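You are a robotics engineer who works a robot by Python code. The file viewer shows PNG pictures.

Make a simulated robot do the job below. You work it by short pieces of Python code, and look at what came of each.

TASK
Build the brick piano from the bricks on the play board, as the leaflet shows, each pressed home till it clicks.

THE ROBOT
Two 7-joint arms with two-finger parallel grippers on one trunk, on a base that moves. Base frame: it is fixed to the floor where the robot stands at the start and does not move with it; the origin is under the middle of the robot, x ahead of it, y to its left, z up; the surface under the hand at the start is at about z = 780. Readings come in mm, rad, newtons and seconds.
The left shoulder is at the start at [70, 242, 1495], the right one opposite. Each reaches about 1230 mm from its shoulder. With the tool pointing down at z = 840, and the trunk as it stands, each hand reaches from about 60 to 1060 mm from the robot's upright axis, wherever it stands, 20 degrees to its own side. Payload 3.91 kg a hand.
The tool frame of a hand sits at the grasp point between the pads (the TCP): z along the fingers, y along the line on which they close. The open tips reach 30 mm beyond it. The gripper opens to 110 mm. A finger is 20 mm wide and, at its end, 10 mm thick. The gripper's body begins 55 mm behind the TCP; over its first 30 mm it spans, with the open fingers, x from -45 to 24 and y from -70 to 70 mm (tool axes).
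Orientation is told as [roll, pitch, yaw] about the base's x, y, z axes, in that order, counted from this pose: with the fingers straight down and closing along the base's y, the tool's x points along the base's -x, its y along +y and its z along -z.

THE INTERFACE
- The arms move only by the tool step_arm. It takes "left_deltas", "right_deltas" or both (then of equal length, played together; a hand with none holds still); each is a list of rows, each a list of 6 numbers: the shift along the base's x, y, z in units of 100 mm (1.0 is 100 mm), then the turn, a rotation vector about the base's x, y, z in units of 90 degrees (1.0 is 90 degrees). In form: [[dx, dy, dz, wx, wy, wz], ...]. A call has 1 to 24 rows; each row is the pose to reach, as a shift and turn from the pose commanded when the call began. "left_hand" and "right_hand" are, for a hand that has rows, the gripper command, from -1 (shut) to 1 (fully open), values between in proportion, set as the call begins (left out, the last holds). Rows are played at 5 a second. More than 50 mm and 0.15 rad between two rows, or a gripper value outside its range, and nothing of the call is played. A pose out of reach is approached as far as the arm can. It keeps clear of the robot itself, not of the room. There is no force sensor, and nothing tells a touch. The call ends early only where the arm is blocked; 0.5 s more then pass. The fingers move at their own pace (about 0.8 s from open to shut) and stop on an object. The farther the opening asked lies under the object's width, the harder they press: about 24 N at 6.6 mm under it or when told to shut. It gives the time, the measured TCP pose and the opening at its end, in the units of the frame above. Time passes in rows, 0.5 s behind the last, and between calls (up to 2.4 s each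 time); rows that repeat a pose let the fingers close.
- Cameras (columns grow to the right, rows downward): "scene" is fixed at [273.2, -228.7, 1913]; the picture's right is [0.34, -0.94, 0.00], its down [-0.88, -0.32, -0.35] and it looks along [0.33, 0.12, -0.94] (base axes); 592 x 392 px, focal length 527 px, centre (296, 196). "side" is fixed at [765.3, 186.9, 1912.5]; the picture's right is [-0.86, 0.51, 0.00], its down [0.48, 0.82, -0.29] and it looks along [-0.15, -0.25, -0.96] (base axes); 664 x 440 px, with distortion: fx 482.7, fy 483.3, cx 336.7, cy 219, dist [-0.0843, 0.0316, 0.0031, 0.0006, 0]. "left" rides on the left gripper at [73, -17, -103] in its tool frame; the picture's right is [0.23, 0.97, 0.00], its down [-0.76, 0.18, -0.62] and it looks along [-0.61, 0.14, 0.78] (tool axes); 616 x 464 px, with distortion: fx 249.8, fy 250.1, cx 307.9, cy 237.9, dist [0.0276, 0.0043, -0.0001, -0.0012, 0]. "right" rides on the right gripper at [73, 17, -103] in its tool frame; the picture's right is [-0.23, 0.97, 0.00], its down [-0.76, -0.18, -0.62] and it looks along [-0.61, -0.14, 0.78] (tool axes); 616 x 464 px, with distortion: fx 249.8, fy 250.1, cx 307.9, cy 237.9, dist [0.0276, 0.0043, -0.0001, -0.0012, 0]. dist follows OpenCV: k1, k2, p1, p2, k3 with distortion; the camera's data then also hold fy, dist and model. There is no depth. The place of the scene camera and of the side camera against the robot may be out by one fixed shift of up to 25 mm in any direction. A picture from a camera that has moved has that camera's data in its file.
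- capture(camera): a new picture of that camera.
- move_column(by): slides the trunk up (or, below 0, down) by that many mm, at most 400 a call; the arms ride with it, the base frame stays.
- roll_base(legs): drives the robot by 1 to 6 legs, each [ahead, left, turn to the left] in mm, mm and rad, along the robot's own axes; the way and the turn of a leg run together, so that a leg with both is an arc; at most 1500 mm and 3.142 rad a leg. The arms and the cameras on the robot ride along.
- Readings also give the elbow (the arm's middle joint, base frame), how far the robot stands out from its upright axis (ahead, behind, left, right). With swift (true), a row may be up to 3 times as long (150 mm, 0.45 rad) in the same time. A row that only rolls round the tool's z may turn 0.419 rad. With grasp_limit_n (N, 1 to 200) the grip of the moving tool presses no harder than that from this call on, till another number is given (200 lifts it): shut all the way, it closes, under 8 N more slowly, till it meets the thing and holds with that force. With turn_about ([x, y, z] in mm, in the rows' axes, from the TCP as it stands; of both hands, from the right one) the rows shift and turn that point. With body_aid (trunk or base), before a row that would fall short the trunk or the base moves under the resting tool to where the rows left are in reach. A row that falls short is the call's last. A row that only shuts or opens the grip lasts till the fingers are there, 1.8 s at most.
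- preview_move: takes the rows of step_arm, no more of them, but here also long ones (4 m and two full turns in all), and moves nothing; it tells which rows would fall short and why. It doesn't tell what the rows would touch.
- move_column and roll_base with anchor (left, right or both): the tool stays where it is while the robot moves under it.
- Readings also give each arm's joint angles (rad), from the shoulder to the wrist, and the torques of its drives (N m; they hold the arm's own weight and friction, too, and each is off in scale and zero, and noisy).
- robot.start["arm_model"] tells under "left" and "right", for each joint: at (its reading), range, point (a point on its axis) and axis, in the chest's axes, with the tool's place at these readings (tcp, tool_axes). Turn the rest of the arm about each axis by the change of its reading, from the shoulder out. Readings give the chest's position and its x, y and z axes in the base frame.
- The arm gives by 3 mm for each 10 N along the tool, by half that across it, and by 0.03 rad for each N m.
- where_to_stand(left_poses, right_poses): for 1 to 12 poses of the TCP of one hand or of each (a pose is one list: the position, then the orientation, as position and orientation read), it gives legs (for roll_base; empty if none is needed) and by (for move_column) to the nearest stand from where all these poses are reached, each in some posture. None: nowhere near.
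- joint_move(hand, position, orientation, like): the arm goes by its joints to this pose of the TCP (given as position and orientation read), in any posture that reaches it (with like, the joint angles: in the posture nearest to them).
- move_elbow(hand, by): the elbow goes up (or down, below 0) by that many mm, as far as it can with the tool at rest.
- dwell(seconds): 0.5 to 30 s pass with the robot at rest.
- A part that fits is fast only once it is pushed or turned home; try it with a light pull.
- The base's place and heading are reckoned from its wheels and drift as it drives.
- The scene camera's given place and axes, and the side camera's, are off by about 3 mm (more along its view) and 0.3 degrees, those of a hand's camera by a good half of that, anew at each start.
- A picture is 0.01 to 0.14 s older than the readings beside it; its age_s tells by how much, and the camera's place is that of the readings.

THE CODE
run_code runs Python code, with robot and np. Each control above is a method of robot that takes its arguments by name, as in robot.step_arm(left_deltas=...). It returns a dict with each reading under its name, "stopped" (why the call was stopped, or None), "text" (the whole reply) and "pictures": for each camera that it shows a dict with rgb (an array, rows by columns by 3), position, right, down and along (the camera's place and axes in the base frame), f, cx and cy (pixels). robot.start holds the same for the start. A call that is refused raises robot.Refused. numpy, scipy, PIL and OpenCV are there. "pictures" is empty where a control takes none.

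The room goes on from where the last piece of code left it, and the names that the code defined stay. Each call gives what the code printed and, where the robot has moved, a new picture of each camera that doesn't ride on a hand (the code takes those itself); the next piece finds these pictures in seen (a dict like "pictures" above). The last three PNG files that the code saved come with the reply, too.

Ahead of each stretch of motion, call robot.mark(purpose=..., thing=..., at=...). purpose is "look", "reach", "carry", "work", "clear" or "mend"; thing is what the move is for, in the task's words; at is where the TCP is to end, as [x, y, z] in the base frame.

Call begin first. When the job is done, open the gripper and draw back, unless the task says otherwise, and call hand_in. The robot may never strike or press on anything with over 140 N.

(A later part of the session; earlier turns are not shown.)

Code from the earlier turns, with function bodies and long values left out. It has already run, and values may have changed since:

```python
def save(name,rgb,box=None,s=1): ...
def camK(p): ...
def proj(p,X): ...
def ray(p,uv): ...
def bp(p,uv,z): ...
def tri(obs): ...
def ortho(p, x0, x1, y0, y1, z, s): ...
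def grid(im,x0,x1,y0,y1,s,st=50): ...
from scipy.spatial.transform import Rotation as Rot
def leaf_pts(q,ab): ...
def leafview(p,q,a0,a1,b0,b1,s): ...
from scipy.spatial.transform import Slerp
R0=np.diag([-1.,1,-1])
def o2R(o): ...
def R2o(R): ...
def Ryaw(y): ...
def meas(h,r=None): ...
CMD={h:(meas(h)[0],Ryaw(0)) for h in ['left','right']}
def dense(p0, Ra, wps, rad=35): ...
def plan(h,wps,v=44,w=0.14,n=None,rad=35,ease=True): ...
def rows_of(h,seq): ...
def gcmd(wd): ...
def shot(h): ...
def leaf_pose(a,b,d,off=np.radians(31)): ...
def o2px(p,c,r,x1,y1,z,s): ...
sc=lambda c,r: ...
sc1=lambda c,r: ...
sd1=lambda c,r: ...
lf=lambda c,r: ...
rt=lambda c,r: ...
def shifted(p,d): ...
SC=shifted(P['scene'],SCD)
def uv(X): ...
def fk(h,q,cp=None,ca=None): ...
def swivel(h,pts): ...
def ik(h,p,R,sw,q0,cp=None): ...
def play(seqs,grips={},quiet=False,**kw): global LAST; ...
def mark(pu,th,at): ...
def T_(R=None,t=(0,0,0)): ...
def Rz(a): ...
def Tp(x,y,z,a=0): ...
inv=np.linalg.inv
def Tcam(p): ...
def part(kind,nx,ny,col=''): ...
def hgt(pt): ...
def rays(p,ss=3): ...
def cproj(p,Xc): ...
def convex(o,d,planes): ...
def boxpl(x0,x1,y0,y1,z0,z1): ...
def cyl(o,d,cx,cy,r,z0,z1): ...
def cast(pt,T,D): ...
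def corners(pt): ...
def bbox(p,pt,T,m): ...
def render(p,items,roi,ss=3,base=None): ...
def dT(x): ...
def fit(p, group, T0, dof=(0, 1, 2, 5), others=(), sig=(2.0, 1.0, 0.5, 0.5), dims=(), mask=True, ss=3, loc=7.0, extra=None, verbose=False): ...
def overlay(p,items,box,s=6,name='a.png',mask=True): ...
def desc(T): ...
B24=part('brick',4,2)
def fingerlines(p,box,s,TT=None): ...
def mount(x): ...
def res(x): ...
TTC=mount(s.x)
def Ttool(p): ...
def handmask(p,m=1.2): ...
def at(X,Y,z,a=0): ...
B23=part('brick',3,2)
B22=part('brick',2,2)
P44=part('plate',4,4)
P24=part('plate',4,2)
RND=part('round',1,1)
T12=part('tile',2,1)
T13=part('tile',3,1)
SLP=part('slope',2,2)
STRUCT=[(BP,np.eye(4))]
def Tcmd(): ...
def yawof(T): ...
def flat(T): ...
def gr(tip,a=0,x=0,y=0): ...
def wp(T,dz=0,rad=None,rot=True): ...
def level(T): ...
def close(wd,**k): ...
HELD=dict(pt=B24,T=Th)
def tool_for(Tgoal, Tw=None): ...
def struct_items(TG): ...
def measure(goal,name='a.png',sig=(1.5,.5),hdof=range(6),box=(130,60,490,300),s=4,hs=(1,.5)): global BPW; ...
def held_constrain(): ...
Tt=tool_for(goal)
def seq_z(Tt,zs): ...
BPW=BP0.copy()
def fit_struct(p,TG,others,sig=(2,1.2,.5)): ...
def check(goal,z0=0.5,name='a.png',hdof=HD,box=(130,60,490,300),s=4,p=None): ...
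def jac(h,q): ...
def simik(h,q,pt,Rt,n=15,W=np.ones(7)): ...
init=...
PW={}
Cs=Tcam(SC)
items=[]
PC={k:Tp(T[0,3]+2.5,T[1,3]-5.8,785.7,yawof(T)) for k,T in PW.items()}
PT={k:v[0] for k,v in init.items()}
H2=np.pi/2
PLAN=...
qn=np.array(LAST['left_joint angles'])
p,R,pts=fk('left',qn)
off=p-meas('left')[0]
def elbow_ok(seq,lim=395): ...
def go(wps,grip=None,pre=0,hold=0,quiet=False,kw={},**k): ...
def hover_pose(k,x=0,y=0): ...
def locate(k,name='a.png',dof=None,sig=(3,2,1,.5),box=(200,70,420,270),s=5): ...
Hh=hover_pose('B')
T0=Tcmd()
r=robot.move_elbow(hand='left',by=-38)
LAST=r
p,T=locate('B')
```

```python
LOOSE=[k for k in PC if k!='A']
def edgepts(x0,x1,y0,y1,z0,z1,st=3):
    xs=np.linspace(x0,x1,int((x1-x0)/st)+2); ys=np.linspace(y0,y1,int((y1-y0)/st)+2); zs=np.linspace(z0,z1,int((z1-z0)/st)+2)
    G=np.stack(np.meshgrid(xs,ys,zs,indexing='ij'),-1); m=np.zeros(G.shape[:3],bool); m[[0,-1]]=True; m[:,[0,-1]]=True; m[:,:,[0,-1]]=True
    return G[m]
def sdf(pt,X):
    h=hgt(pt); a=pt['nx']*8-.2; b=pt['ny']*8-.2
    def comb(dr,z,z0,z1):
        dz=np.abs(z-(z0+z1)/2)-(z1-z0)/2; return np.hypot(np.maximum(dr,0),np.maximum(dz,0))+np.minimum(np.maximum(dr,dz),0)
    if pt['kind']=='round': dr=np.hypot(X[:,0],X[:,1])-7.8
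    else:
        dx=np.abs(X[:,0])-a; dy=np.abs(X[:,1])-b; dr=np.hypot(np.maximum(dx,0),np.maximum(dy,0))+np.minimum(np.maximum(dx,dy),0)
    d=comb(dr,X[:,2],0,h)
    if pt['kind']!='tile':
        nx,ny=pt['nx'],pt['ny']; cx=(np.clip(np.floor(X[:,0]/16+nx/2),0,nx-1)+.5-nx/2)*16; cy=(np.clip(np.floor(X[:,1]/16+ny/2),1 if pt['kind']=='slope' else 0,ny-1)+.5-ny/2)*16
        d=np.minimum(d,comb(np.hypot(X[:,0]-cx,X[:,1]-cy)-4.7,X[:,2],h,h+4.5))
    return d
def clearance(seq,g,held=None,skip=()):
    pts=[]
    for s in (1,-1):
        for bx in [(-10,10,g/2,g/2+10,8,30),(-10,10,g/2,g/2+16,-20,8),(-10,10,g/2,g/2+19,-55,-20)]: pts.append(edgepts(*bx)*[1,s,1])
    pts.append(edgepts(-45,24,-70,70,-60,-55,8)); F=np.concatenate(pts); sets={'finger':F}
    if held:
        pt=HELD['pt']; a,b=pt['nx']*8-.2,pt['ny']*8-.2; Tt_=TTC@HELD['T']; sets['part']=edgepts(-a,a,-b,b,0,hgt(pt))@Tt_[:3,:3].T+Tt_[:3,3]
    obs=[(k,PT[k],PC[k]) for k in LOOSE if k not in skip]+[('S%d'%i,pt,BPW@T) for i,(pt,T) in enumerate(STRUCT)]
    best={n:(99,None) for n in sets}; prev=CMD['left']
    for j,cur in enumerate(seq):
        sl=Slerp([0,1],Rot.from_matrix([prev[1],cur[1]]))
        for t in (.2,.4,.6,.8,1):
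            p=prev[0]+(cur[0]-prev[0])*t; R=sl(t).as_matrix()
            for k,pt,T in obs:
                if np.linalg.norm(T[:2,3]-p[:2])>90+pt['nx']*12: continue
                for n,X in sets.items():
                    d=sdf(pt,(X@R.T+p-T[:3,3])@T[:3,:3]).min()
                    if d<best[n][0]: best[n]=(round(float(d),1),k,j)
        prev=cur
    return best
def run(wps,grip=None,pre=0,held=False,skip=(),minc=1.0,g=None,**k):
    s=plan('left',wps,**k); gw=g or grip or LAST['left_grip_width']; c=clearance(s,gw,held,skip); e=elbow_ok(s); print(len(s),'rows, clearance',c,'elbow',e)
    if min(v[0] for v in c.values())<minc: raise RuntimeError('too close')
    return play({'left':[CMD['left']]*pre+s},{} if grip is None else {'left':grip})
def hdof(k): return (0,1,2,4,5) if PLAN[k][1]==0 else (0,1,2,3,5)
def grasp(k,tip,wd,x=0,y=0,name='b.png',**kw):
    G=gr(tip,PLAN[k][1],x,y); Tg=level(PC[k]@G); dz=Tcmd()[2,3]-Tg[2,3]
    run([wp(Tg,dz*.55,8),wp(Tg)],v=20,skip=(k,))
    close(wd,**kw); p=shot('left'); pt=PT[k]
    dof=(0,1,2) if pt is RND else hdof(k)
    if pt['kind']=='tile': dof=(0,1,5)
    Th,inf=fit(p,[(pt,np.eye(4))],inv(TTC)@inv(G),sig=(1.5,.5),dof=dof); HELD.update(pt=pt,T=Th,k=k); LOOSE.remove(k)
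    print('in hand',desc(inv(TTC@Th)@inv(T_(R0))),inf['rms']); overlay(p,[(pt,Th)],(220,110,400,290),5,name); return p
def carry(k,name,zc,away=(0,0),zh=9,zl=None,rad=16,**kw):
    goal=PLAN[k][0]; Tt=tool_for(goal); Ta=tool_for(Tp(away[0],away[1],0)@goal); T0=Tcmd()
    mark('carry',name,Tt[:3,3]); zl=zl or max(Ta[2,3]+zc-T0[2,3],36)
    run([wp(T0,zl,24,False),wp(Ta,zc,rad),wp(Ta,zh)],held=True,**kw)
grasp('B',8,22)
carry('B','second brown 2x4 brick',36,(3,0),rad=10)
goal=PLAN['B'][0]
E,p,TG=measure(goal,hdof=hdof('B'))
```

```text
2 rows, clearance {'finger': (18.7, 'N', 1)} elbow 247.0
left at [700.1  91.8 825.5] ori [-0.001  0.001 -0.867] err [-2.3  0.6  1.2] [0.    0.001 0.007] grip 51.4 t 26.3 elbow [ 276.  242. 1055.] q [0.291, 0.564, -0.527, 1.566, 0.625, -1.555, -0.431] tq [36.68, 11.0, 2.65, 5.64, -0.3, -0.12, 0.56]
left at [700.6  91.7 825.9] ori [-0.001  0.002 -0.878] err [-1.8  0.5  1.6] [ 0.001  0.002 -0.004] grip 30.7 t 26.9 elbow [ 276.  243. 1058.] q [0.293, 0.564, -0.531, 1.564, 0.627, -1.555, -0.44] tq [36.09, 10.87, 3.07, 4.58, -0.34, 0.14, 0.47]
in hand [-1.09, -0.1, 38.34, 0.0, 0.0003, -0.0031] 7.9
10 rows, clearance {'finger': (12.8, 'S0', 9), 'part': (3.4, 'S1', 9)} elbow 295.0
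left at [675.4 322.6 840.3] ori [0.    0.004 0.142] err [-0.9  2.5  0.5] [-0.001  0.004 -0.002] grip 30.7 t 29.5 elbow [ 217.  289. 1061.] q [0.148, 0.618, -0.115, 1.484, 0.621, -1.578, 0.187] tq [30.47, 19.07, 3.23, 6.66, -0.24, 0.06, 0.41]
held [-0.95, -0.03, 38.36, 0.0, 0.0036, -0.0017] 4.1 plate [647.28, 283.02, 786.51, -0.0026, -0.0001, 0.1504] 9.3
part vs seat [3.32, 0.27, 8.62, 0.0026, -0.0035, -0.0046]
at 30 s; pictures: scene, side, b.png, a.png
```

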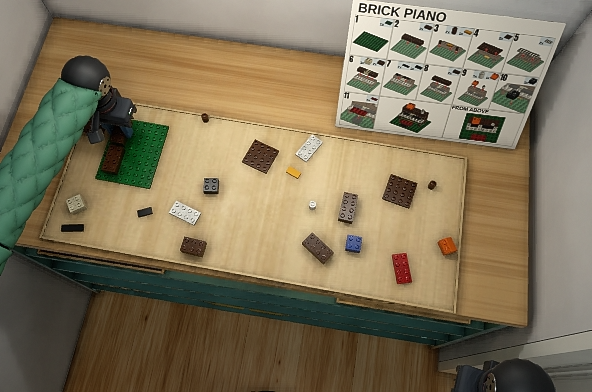

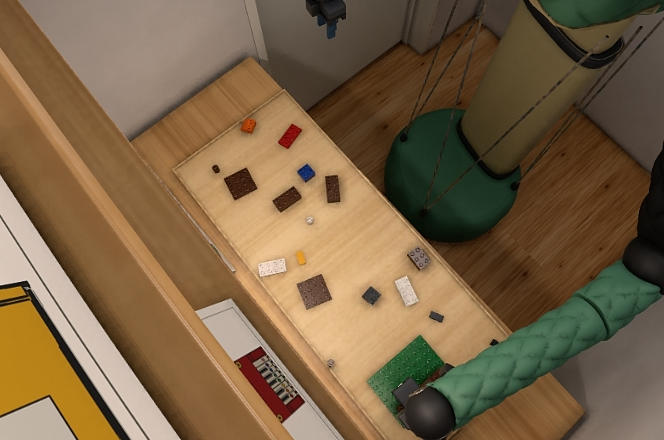

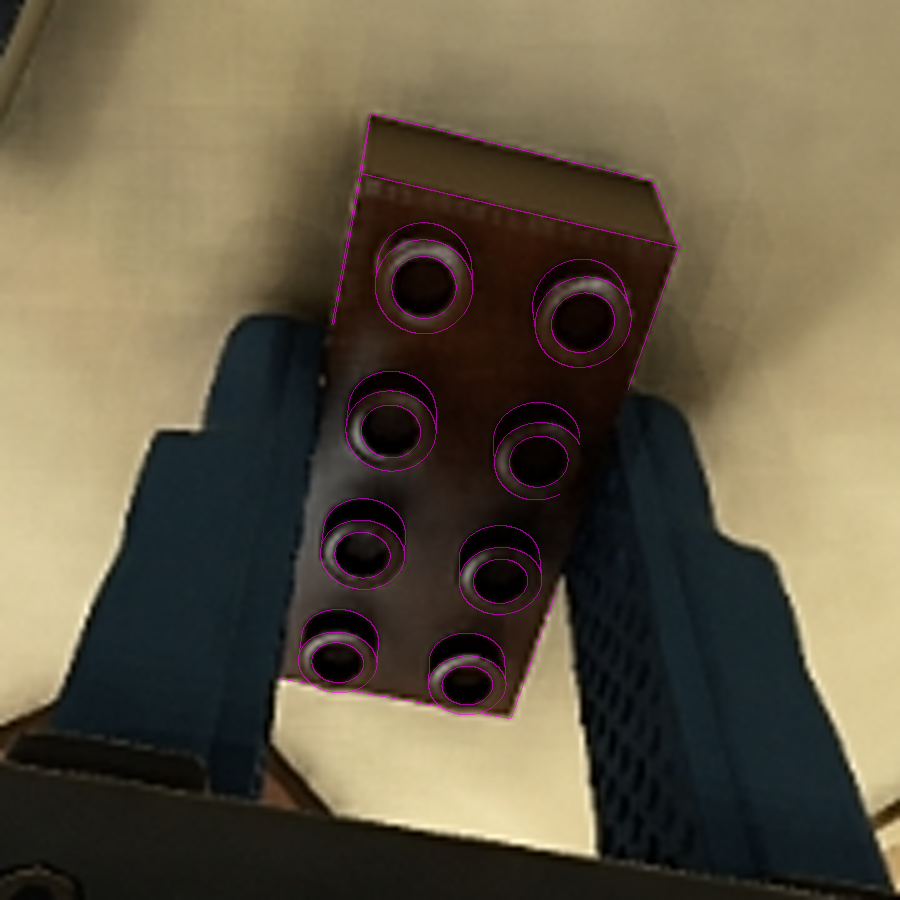

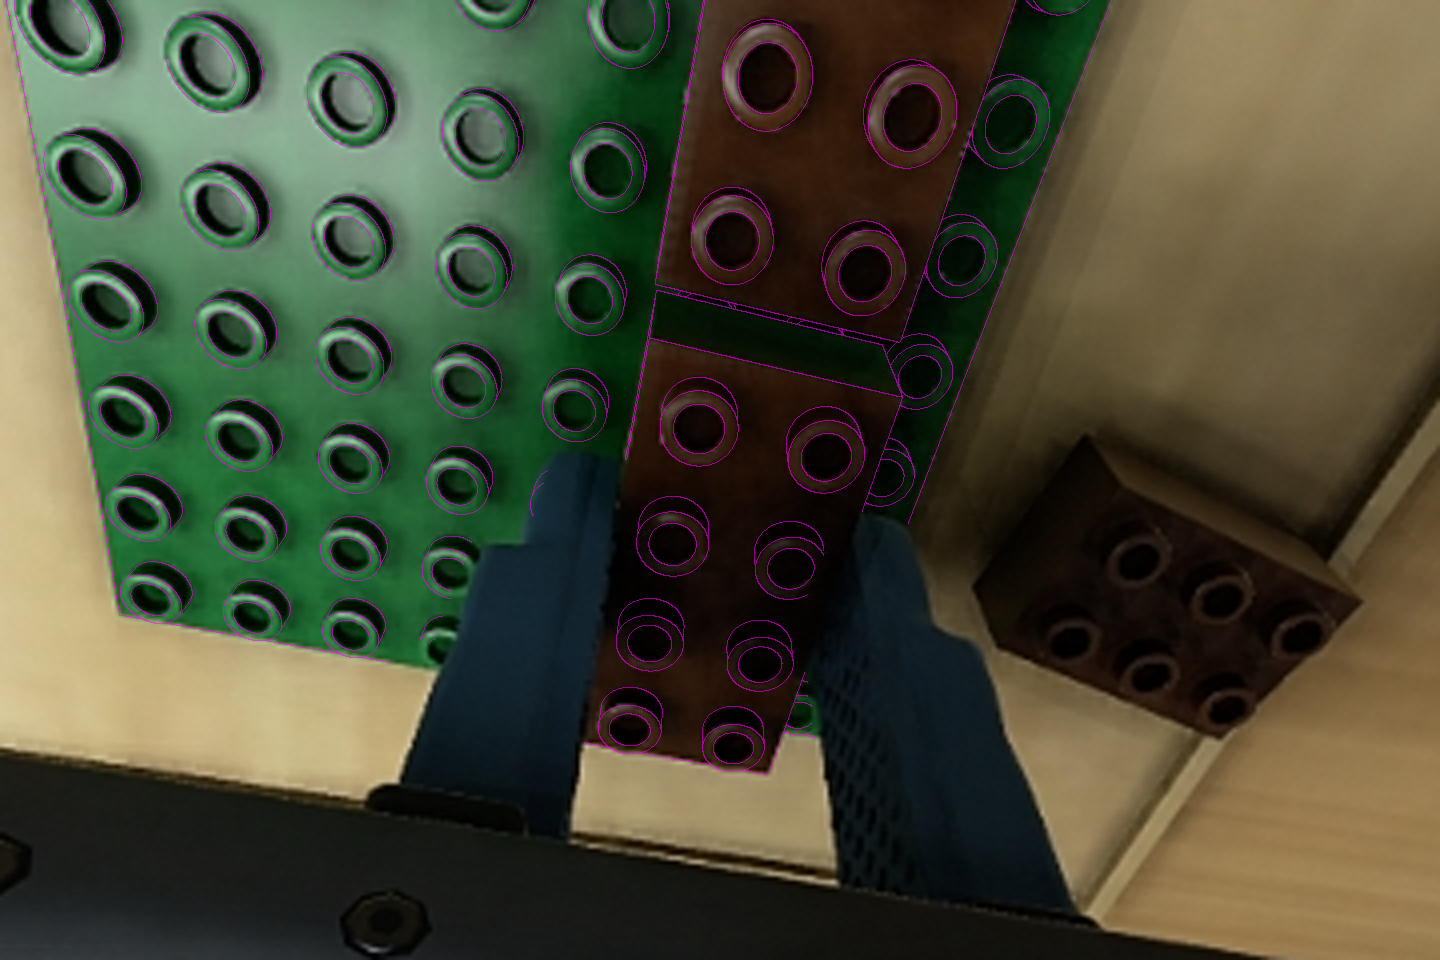

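```python
def audit(p,TG,idx=None,dof=(0,1,2),held=True):
    for i in (idx or range(1,len(STRUCT))):
        pt,T=STRUCT[i]; oth=[(a,TG@b) for j,(a,b) in enumerate(STRUCT) if j!=i]+([(HELD['pt'],HELD['T'])] if held else [])
        T2,inf=fit(p,[(pt,np.eye(4))],TG@T,others=oth,sig=(1,.5),dof=dof)
        print('part',i,pt['kind'],'off its seat by',None if inf.get('bad') else (desc(inv(TG@T)@T2),inf['sd'].round(2)))
audit(p,TG)
def press(k,name,over=13,zs=(7,4.5),back=0,off=(0,0)):
    global Tt
    Tt=tool_for(Tp(off[0],off[1],0)@PLAN[k][0]); mark('work',name,Tt[:3,3])
    n=int(np.ceil((zs[-1]+over)/4.5)); z=list(zs)+list(np.linspace(zs[-1],-over,n+1)[1:])+[-over,(back-over)/2,back]
    return play({'left':seq_z(Tt,z)})
press('B','second brown 2x4 brick')
E,p,TG=check(goal,0,hdof=hdof('B'))
```

```text
part 1 brick off its seat by ([0.05, 0.01, -0.2, -0.0, 0.0, 0.0], array([0.  , 0.01, 0.02], dtype=float32))
left at [671.5 320.5 832.6] ori [0.001 0.    0.15 ] err [-1.5  1.2  1.4] [0.001 0.    0.001] grip 30.7 t 32.2 elbow [ 216.  285. 1058.] q [0.136, 0.613, -0.113, 1.482, 0.618, -1.564, 0.194] tq [31.24, 19.14, 3.03, 7.1, -0.32, 0.01, 0.38]
held [-1.28, -0.09, 38.48, 0.0, 0.0016, -0.0004] 4.3 plate [646.94, 282.98, 787.25, -0.0019, 0.0056, 0.1501] 9.2
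part vs seat [0.55, 0.06, -0.7, 0.0019, -0.0072, -0.0011]
at 32 s; pictures: scene, side, a.png
```

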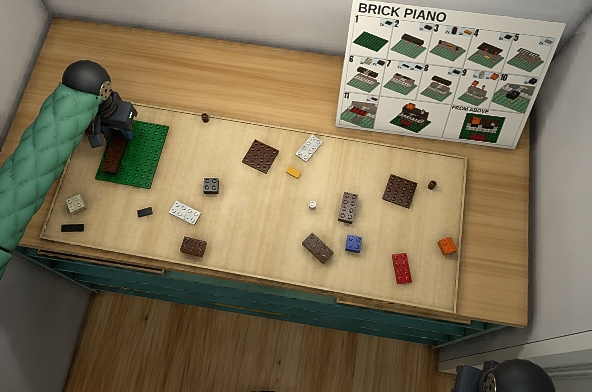

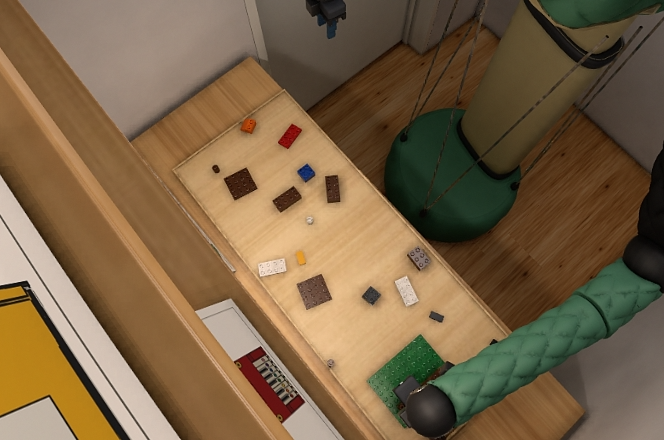

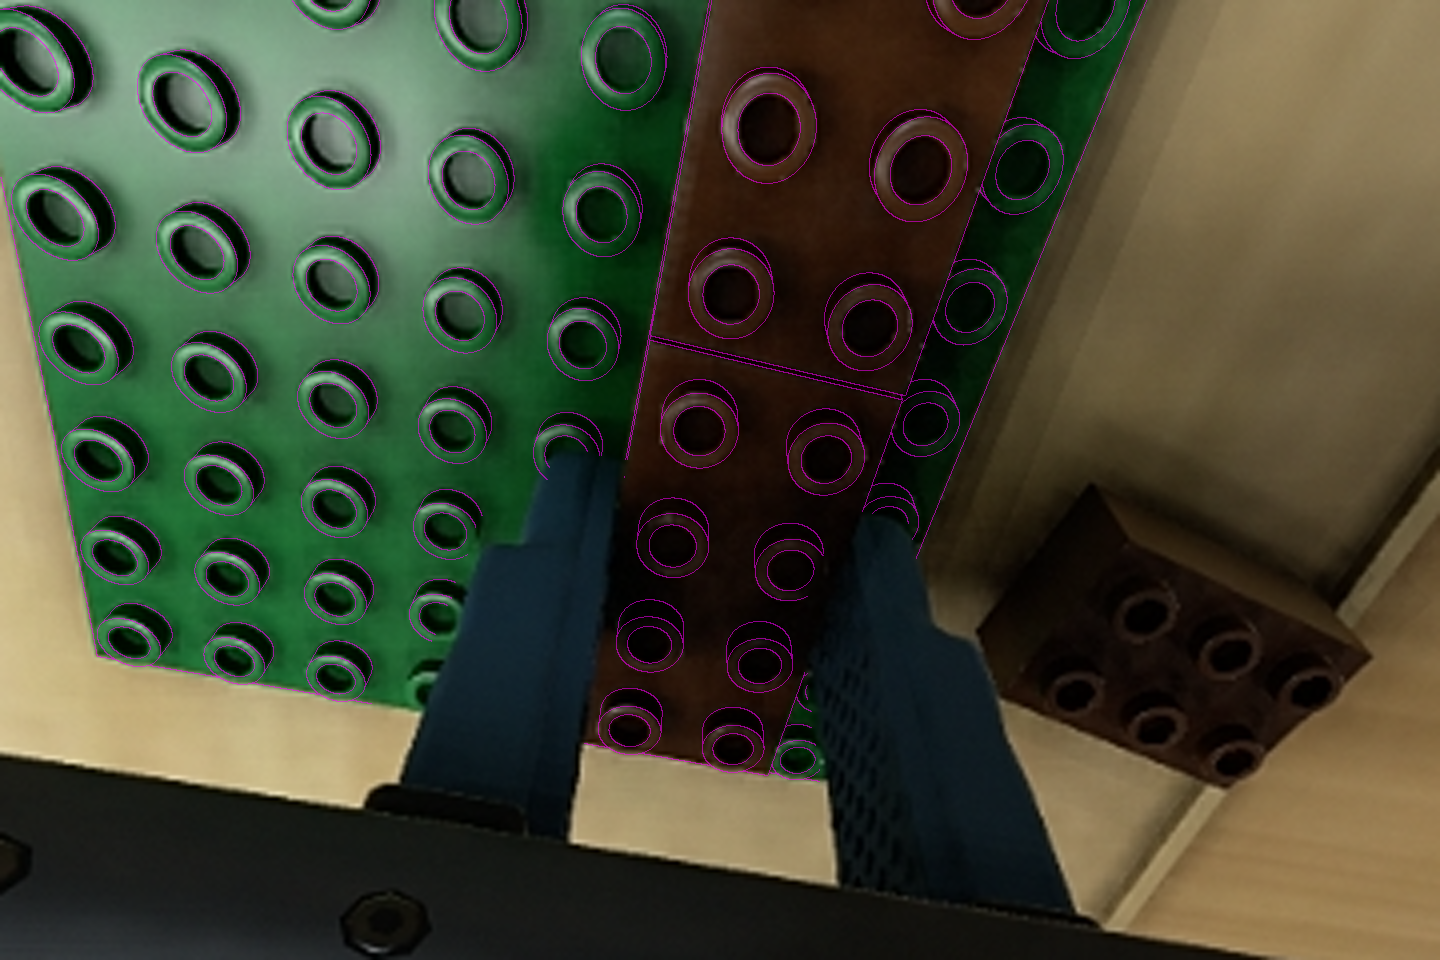

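```python
def leave(k,nxt,name,nname,opn,up=34,opn2=None,tip=8,x=0,y=0,via=None):
    global STRUCT
    STRUCT.append((PT[k],PLAN[k][0])); T0=Tcmd(); Hh=hover_pose(nxt,x,y); at_=(PC[nxt]@gr(tip))[:3,3]
    mid=[] if via is None else [wp(Hh,via,25)]
    if opn2 is None:
        mark('reach',nname,at_); run([wp(T0,up,16,False)]+mid+[wp(Hh)],grip=opn,pre=1,minc=0.5)
    else:
        mark('clear',name,T0[:3,3]+[0,0,up]); run([wp(T0,up)],grip=opn,pre=1,minc=0.5,v=25)
        mark('reach',nname,at_); run(mid+[wp(Hh)],grip=opn2)
leave('B','I','second brown 2x4 brick','brown round leg',38)
p,T=locate('I',box=(230,110,390,230),s=8)
```

```text
7 rows, clearance {'finger': (3.1, 'S2', 0)} elbow 296.0
left at [781.5 161.  860.9] ori [0.    0.002 0.15 ] err [-1.8  0.9 -0. ] [-0.     0.002  0.   ] grip 37.7 t 35.3 elbow [ 313.  184. 1048.] q [0.368, 0.436, -0.276, 1.396, 0.497, -1.655, 0.323] tq [43.35, 10.48, 2.33, 6.93, -0.21, 0.13, 0.44]
I was [783.29, 160.14, 785.7, 0.0, 0.0, 0.15] now [782.21, 159.71, 785.7, 0.0, 0.0, 0.15] 8.6 [0.02 0.02]
at 35 s; pictures: scene, side, a.png
```

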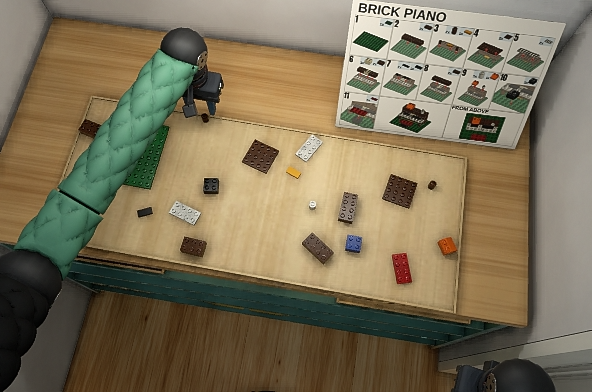

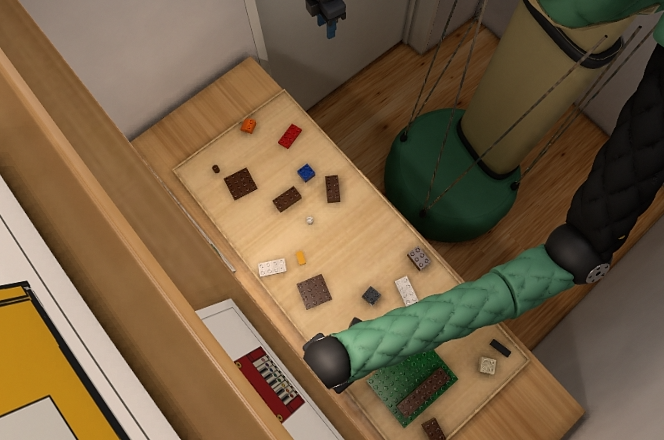

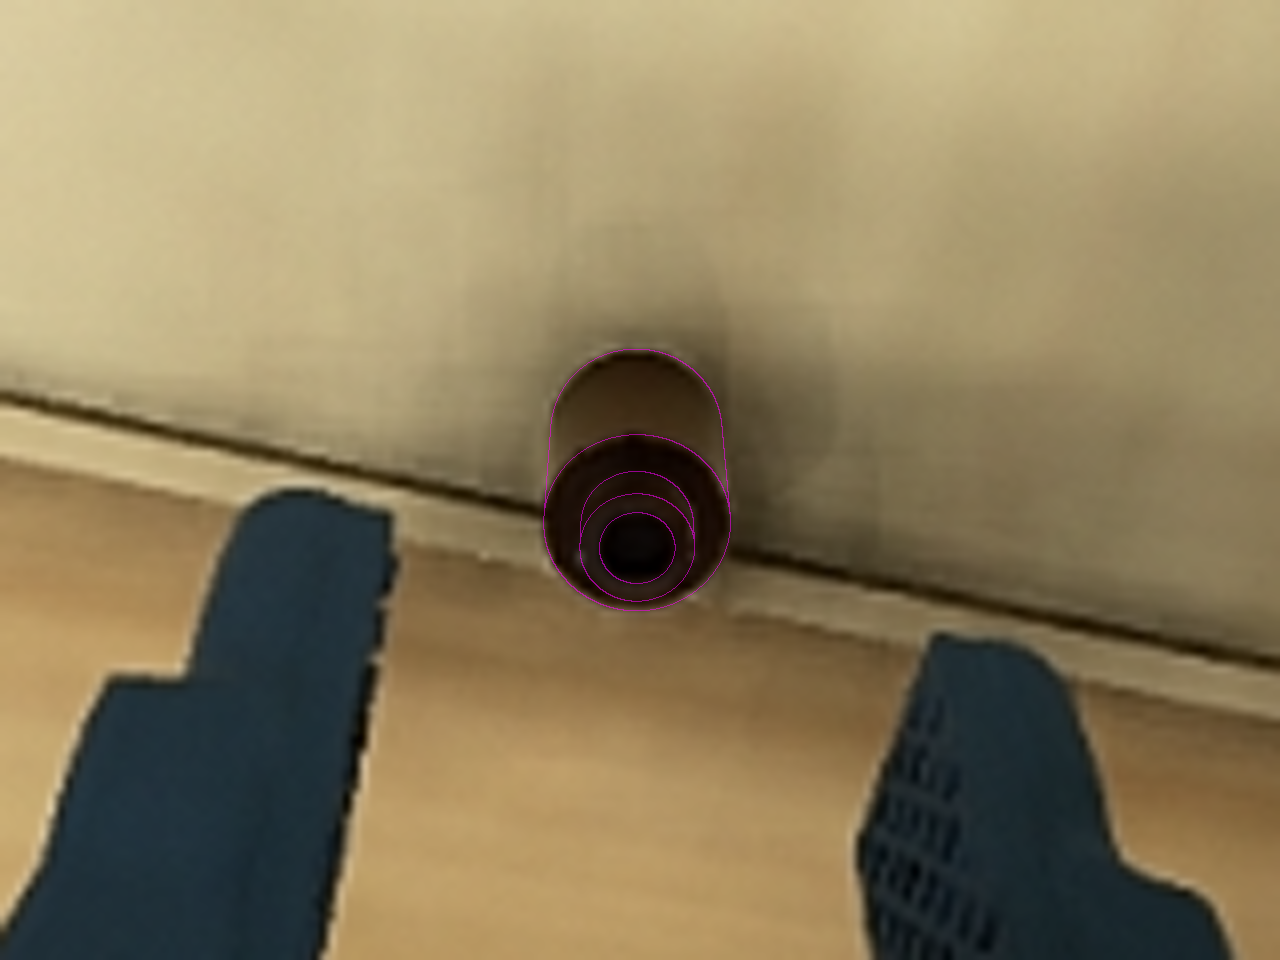

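```python
for k in LOOSE: PC[k][2,3]=786.4
T,inf=fit(p,[(RND,np.eye(4))],inv(Tcmd()@TTC)@PC['I'],dof=(0,1),sig=(1,.5)); PC['I']=flat(Tcmd()@TTC@T); print(desc(PC['I']))
def hdof(k):
    if PT[k] is RND: return (0,1)
    if PT[k]['kind']=='tile': return (0,1,5)
    return (0,1,2,4,5) if PLAN[k][1]==0 else (0,1,2,3,5)
def grasp(k,tip,wd,x=0,y=0,name='b.png',**kw):
    G=gr(tip,PLAN[k][1],x,y); Tg=level(PC[k]@G); dz=Tcmd()[2,3]-Tg[2,3]
    run([wp(Tg,dz*.55,8),wp(Tg)],v=16,skip=(k,))
    close(wd,**kw); p=shot('left'); pt=PT[k]
    Th,inf=fit(p,[(pt,np.eye(4))],inv(TTC)@inv(G),sig=(1.5,.5),dof=hdof(k)); HELD.update(pt=pt,T=Th,k=k); LOOSE.remove(k)
    print('in hand',desc(inv(TTC@Th)@inv(T_(R0))),inf['rms']); overlay(p,[(pt,Th)],(220,110,400,290),5,name); return p
pg=grasp('I',7.5,6)
T5,inf=fit(pg,[(RND,np.eye(4))],HELD['T'],sig=(.5,),dof=(0,1,2,4)); print('free fit',desc(inv(TTC@T5)@inv(T_(R0))),inf['sd'].round(3))
carry('I','brown round leg',24,rad=12)
goal=PLAN['I'][0]
E,p,TG=measure(goal,hdof=hdof('I'))
```

```text
[781.94, 159.64, 786.4, 0.0, 0.0, 0.15]
3 rows, clearance {'finger': (55.2, 'S0', 2)} elbow 180.0
left at [780.7 161.  827.1] ori [0.    0.002 0.15 ] err [-1.2  1.4  3.2] [-0.     0.002  0.   ] grip 37.7 t 36.3 elbow [ 307.  176. 1038.] q [0.361, 0.421, -0.286, 1.335, 0.483, -1.592, 0.307] tq [43.72, 10.32, 1.93, 7.53, -0.41, -0.16, 0.63]
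left at [780.7 161.2 827.2] ori [0.001 0.002 0.151] err [-1.2  1.6  3.3] [0.001 0.002 0.001] grip 14.6 t 36.8 elbow [ 307.  176. 1038.] q [0.361, 0.421, -0.286, 1.335, 0.485, -1.592, 0.307] tq [42.78, 10.61, 1.07, 6.52, -0.36, -0.04, 0.25]
in hand [0.2, 0.09, 37.5, -0.0, 0.0, 0.0] 4.9
free fit [-1.07, -0.21, 39.47, 0.0, -0.001, -0.0] [0.088 0.034 0.148 0.002]
8 rows, clearance {'finger': (6.8, 'S1', 7), 'part': (4.5, 'S0', 7)} elbow 305.0
left at [591.5 268.1 839.3] ori [0.001 0.002 0.151] err [-1.8  1.2 -0. ] [0.001 0.002 0.001] grip 14.5 t 39.0 elbow [ 139.  302. 1052.] q [-0.037, 0.618, -0.086, 1.709, 0.611, -1.597, 0.3] tq [21.92, 17.41, 2.73, 6.42, -0.21, -0.01, 0.46]
held [-0.05, 0.48, 37.5, -0.0, 0.0, 0.0] 4.2 plate [647.17, 281.59, 786.31, -0.0011, 0.0032, 0.1527] 8.5
part vs seat [0.5, 1.13, 8.93, 0.0011, -0.0032, -0.0022]
at 39 s; pictures: scene, side, b.png, a.png
```

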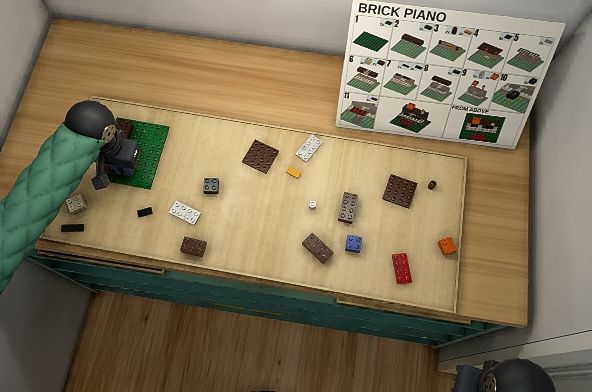

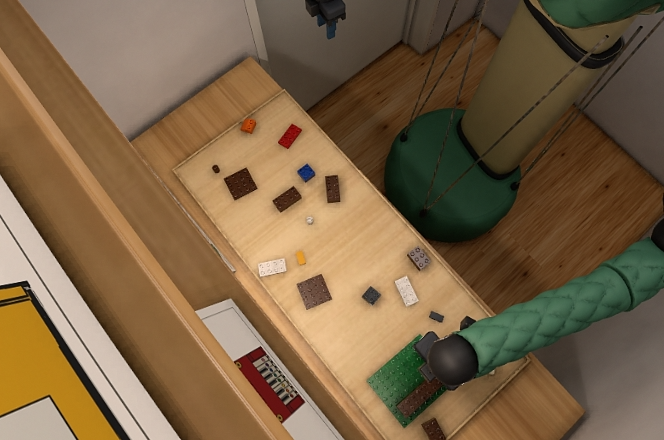

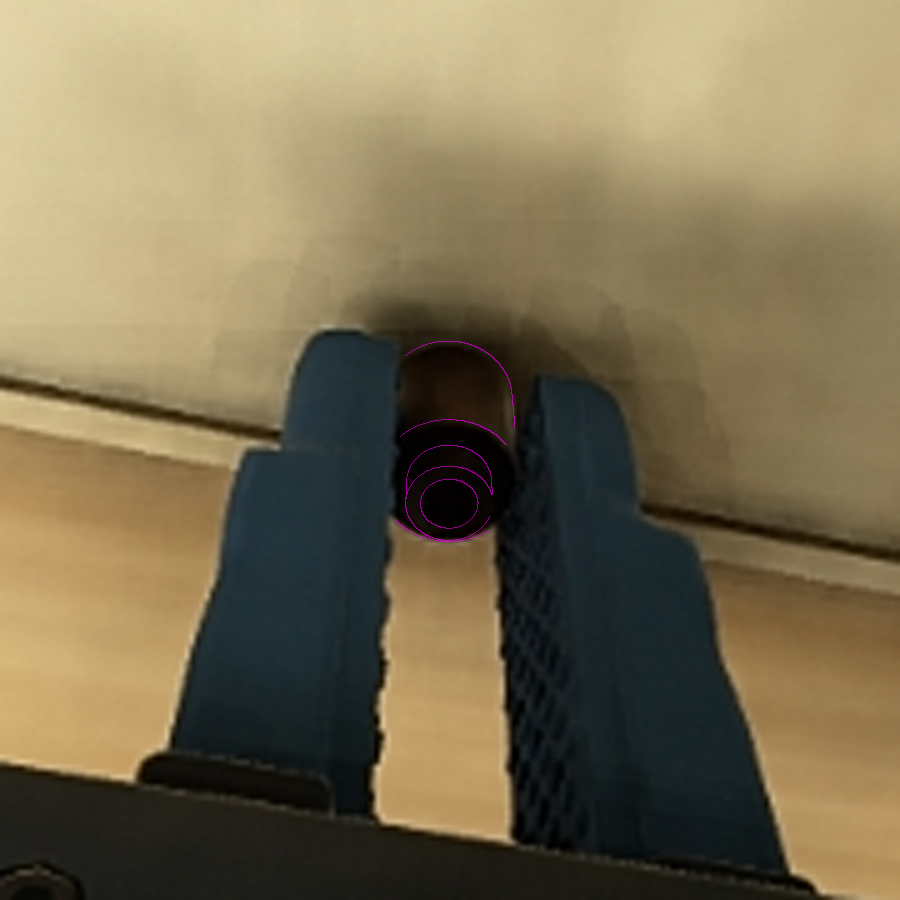

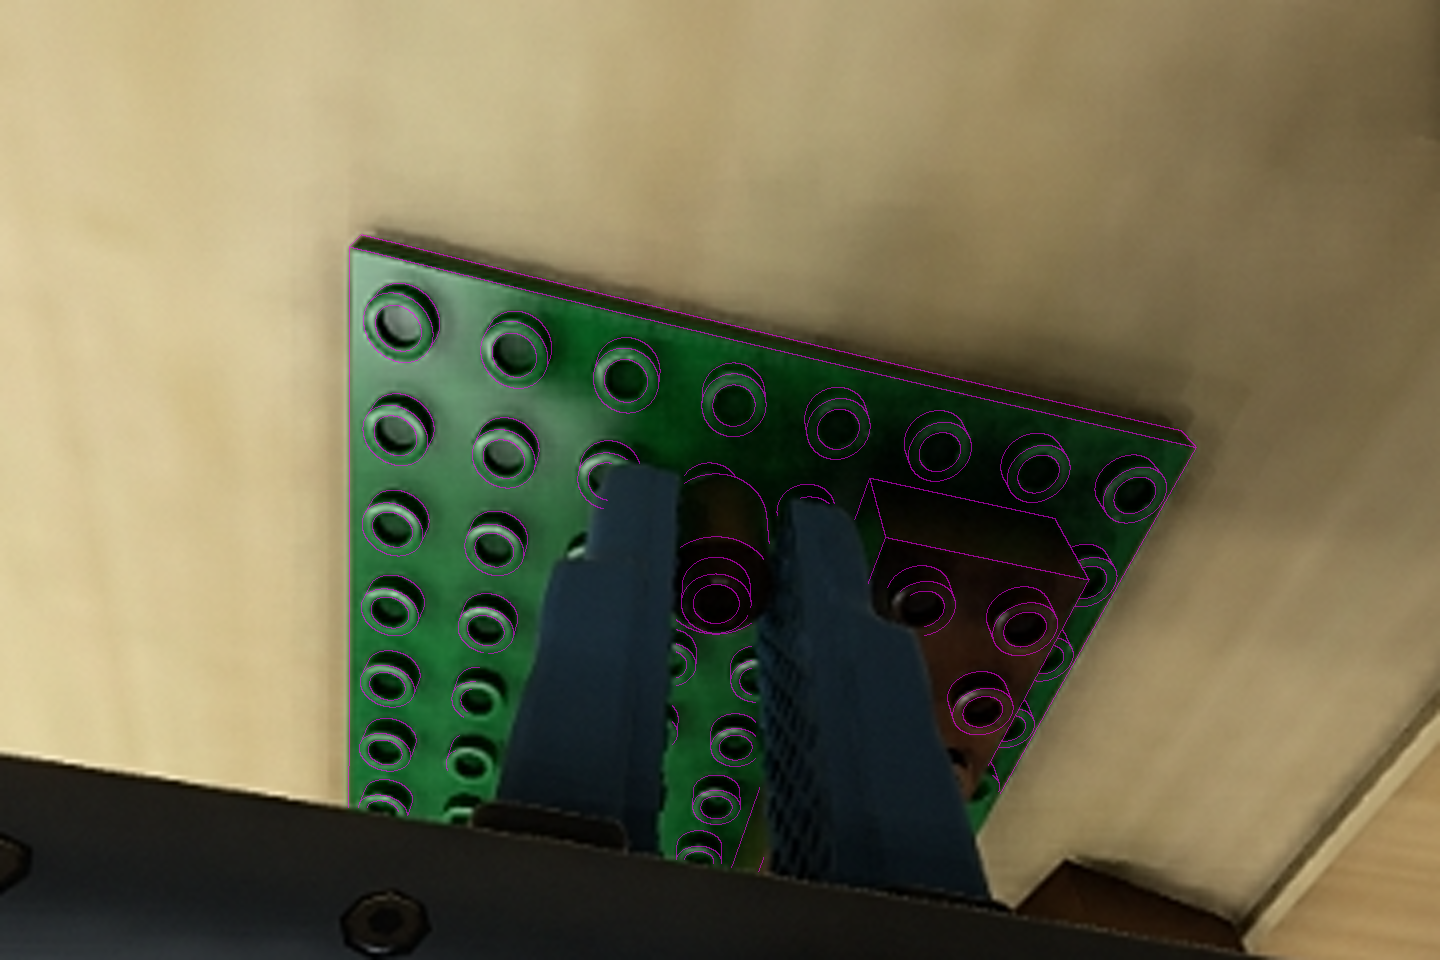

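```python
def set_held(x,y,z,a=0): HELD['T']=inv(TTC)@inv(gr(z-30,a,x,y))
set_held(-0.1,-0.05,38.0)
press('I','brown round leg',over=10)
E,p,TG=check(goal,0,hdof=hdof('I'))
im=np.asarray(p['rgb']); save('b.png',255*(im/255.)**.55,(250,140,380,260),9)
```

```text
left at [590.8 265.4 830.8] ori [0.001 0.002 0.151] err [-2.2  0.3 -0.1] [ 0.001  0.002 -0.002] grip 14.5 t 41.5 elbow [ 138.  299. 1048.] q [-0.037, 0.613, -0.093, 1.698, 0.602, -1.583, 0.3] tq [23.22, 17.95, 3.93, 7.11, -0.16, -0.12, 0.36]
held [-0.59, 0.09, 38.0, -0.0, 0.0, 0.0] 3.5 plate [647.48, 281.9, 786.31, -0.0004, 0.0041, 0.1585] 7.2
part vs seat [0.09, -0.08, -0.05, 0.0004, -0.0041, -0.0058]
at 42 s; pictures: scene, side, a.png, b.png
```

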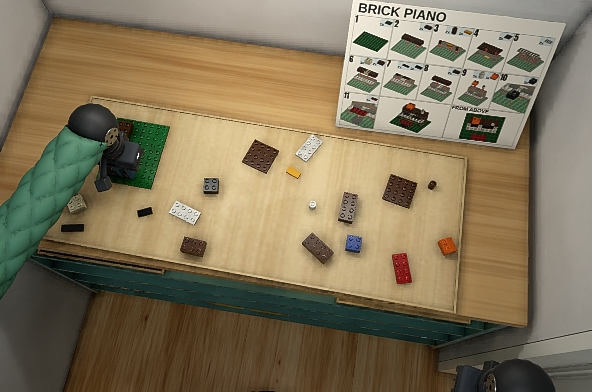

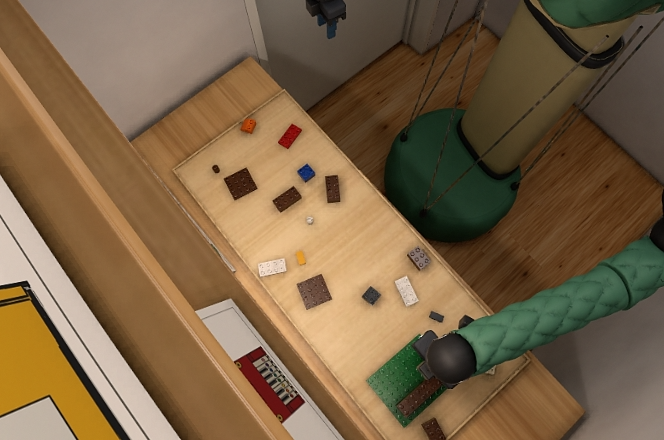

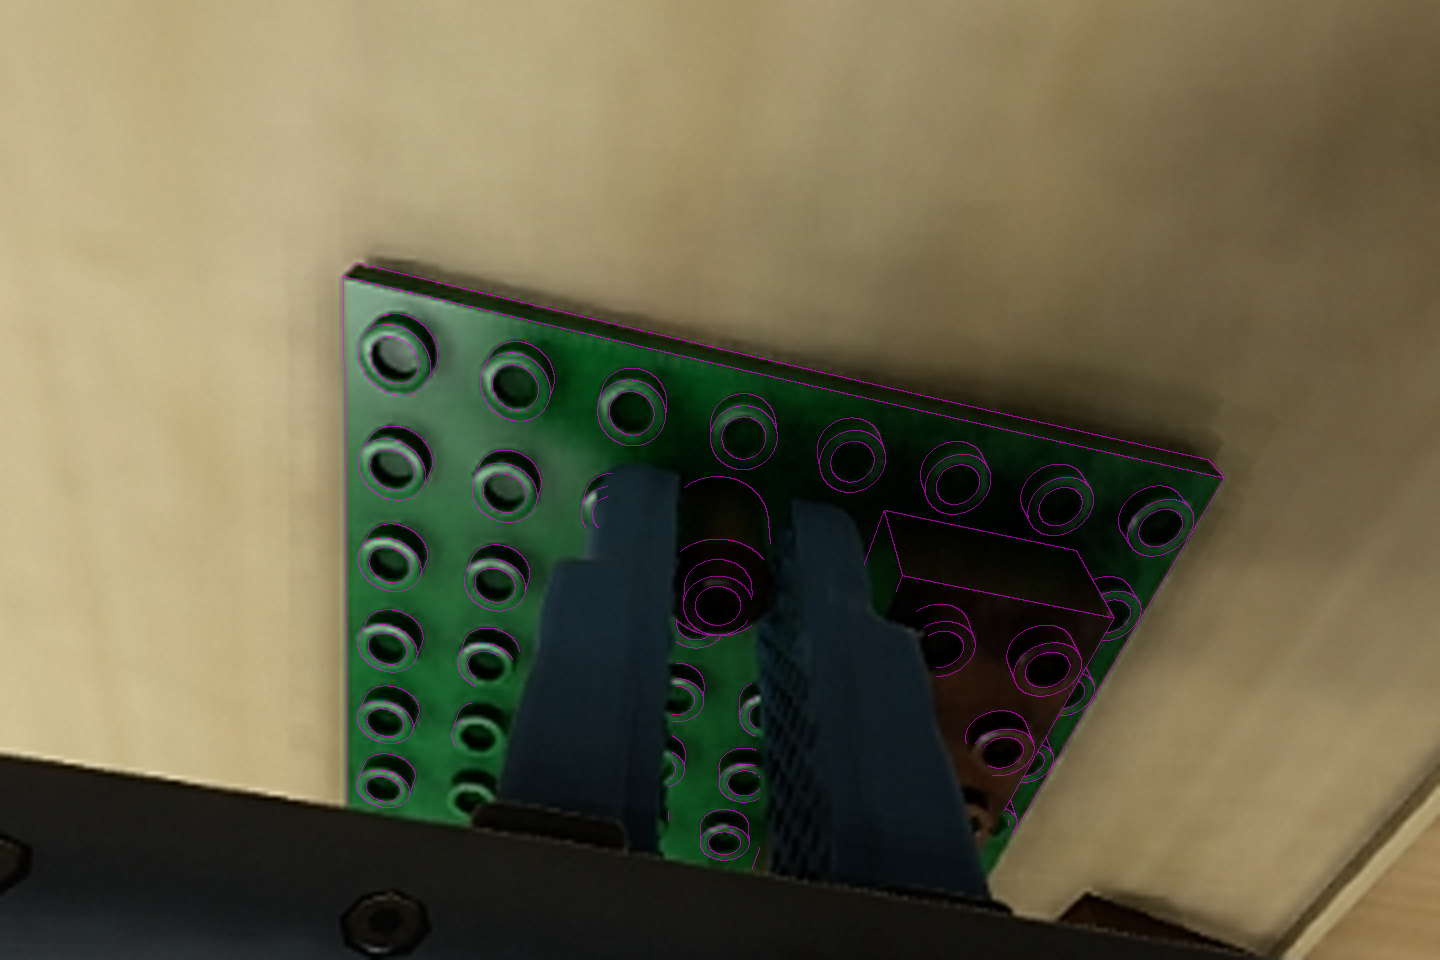

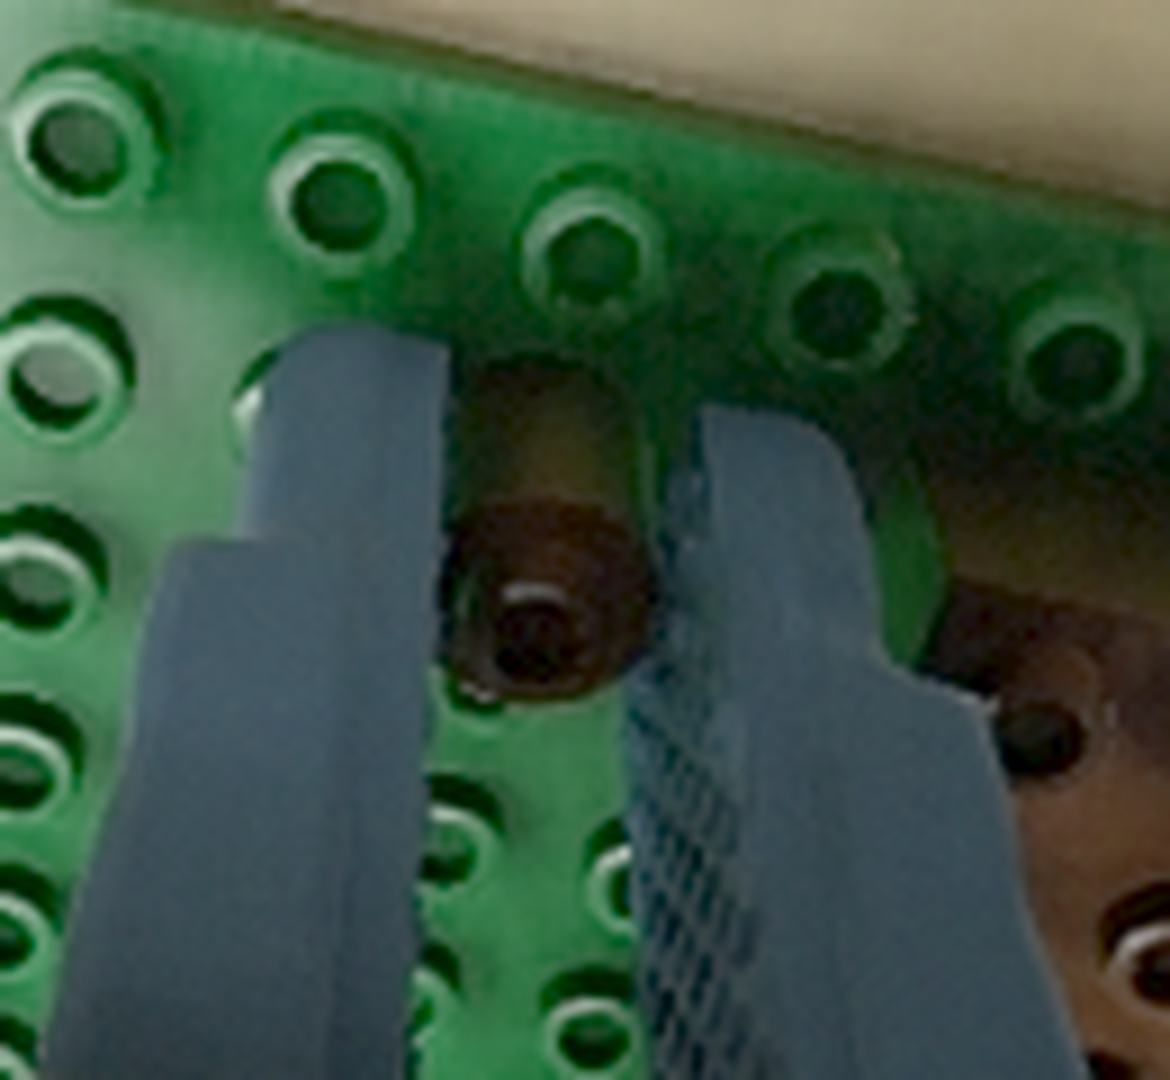

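```python
s=plan('left',[wp(Tcmd(),34,16,False),wp(hover_pose('J'))]); print(len(s),robot.preview_move(left_deltas=rows_of('left',s))['text'])
leave('I','J','brown round leg','second brown round leg',23)
p,T=locate('J',box=(230,110,390,230),s=8)
```

```text
18 every row is in reach
18 rows, clearance {'finger': (2.9, 'S1', 0)} elbow 308.0
left at [ 798.  -387.6  861.3] ori [0.002 0.002 0.151] err [-1.5 -0.8 -0.3] [0.002 0.002 0.001] grip 22.4 t 46.6 elbow [ 358. -162. 1066.] q [0.562, -0.176, -0.592, 1.072, 0.175, -1.628, 0.754] tq [50.16, -13.29, -1.79, 8.36, -0.22, 0.02, 0.47]
J was [799.47, -386.84, 786.4, 0.0, 0.0, 0.15] now [797.29, -383.07, 786.4, 0.0, 0.0, 0.15] 7.5 [0.01 0.01]
at 47 s; pictures: scene, side, a.png
```

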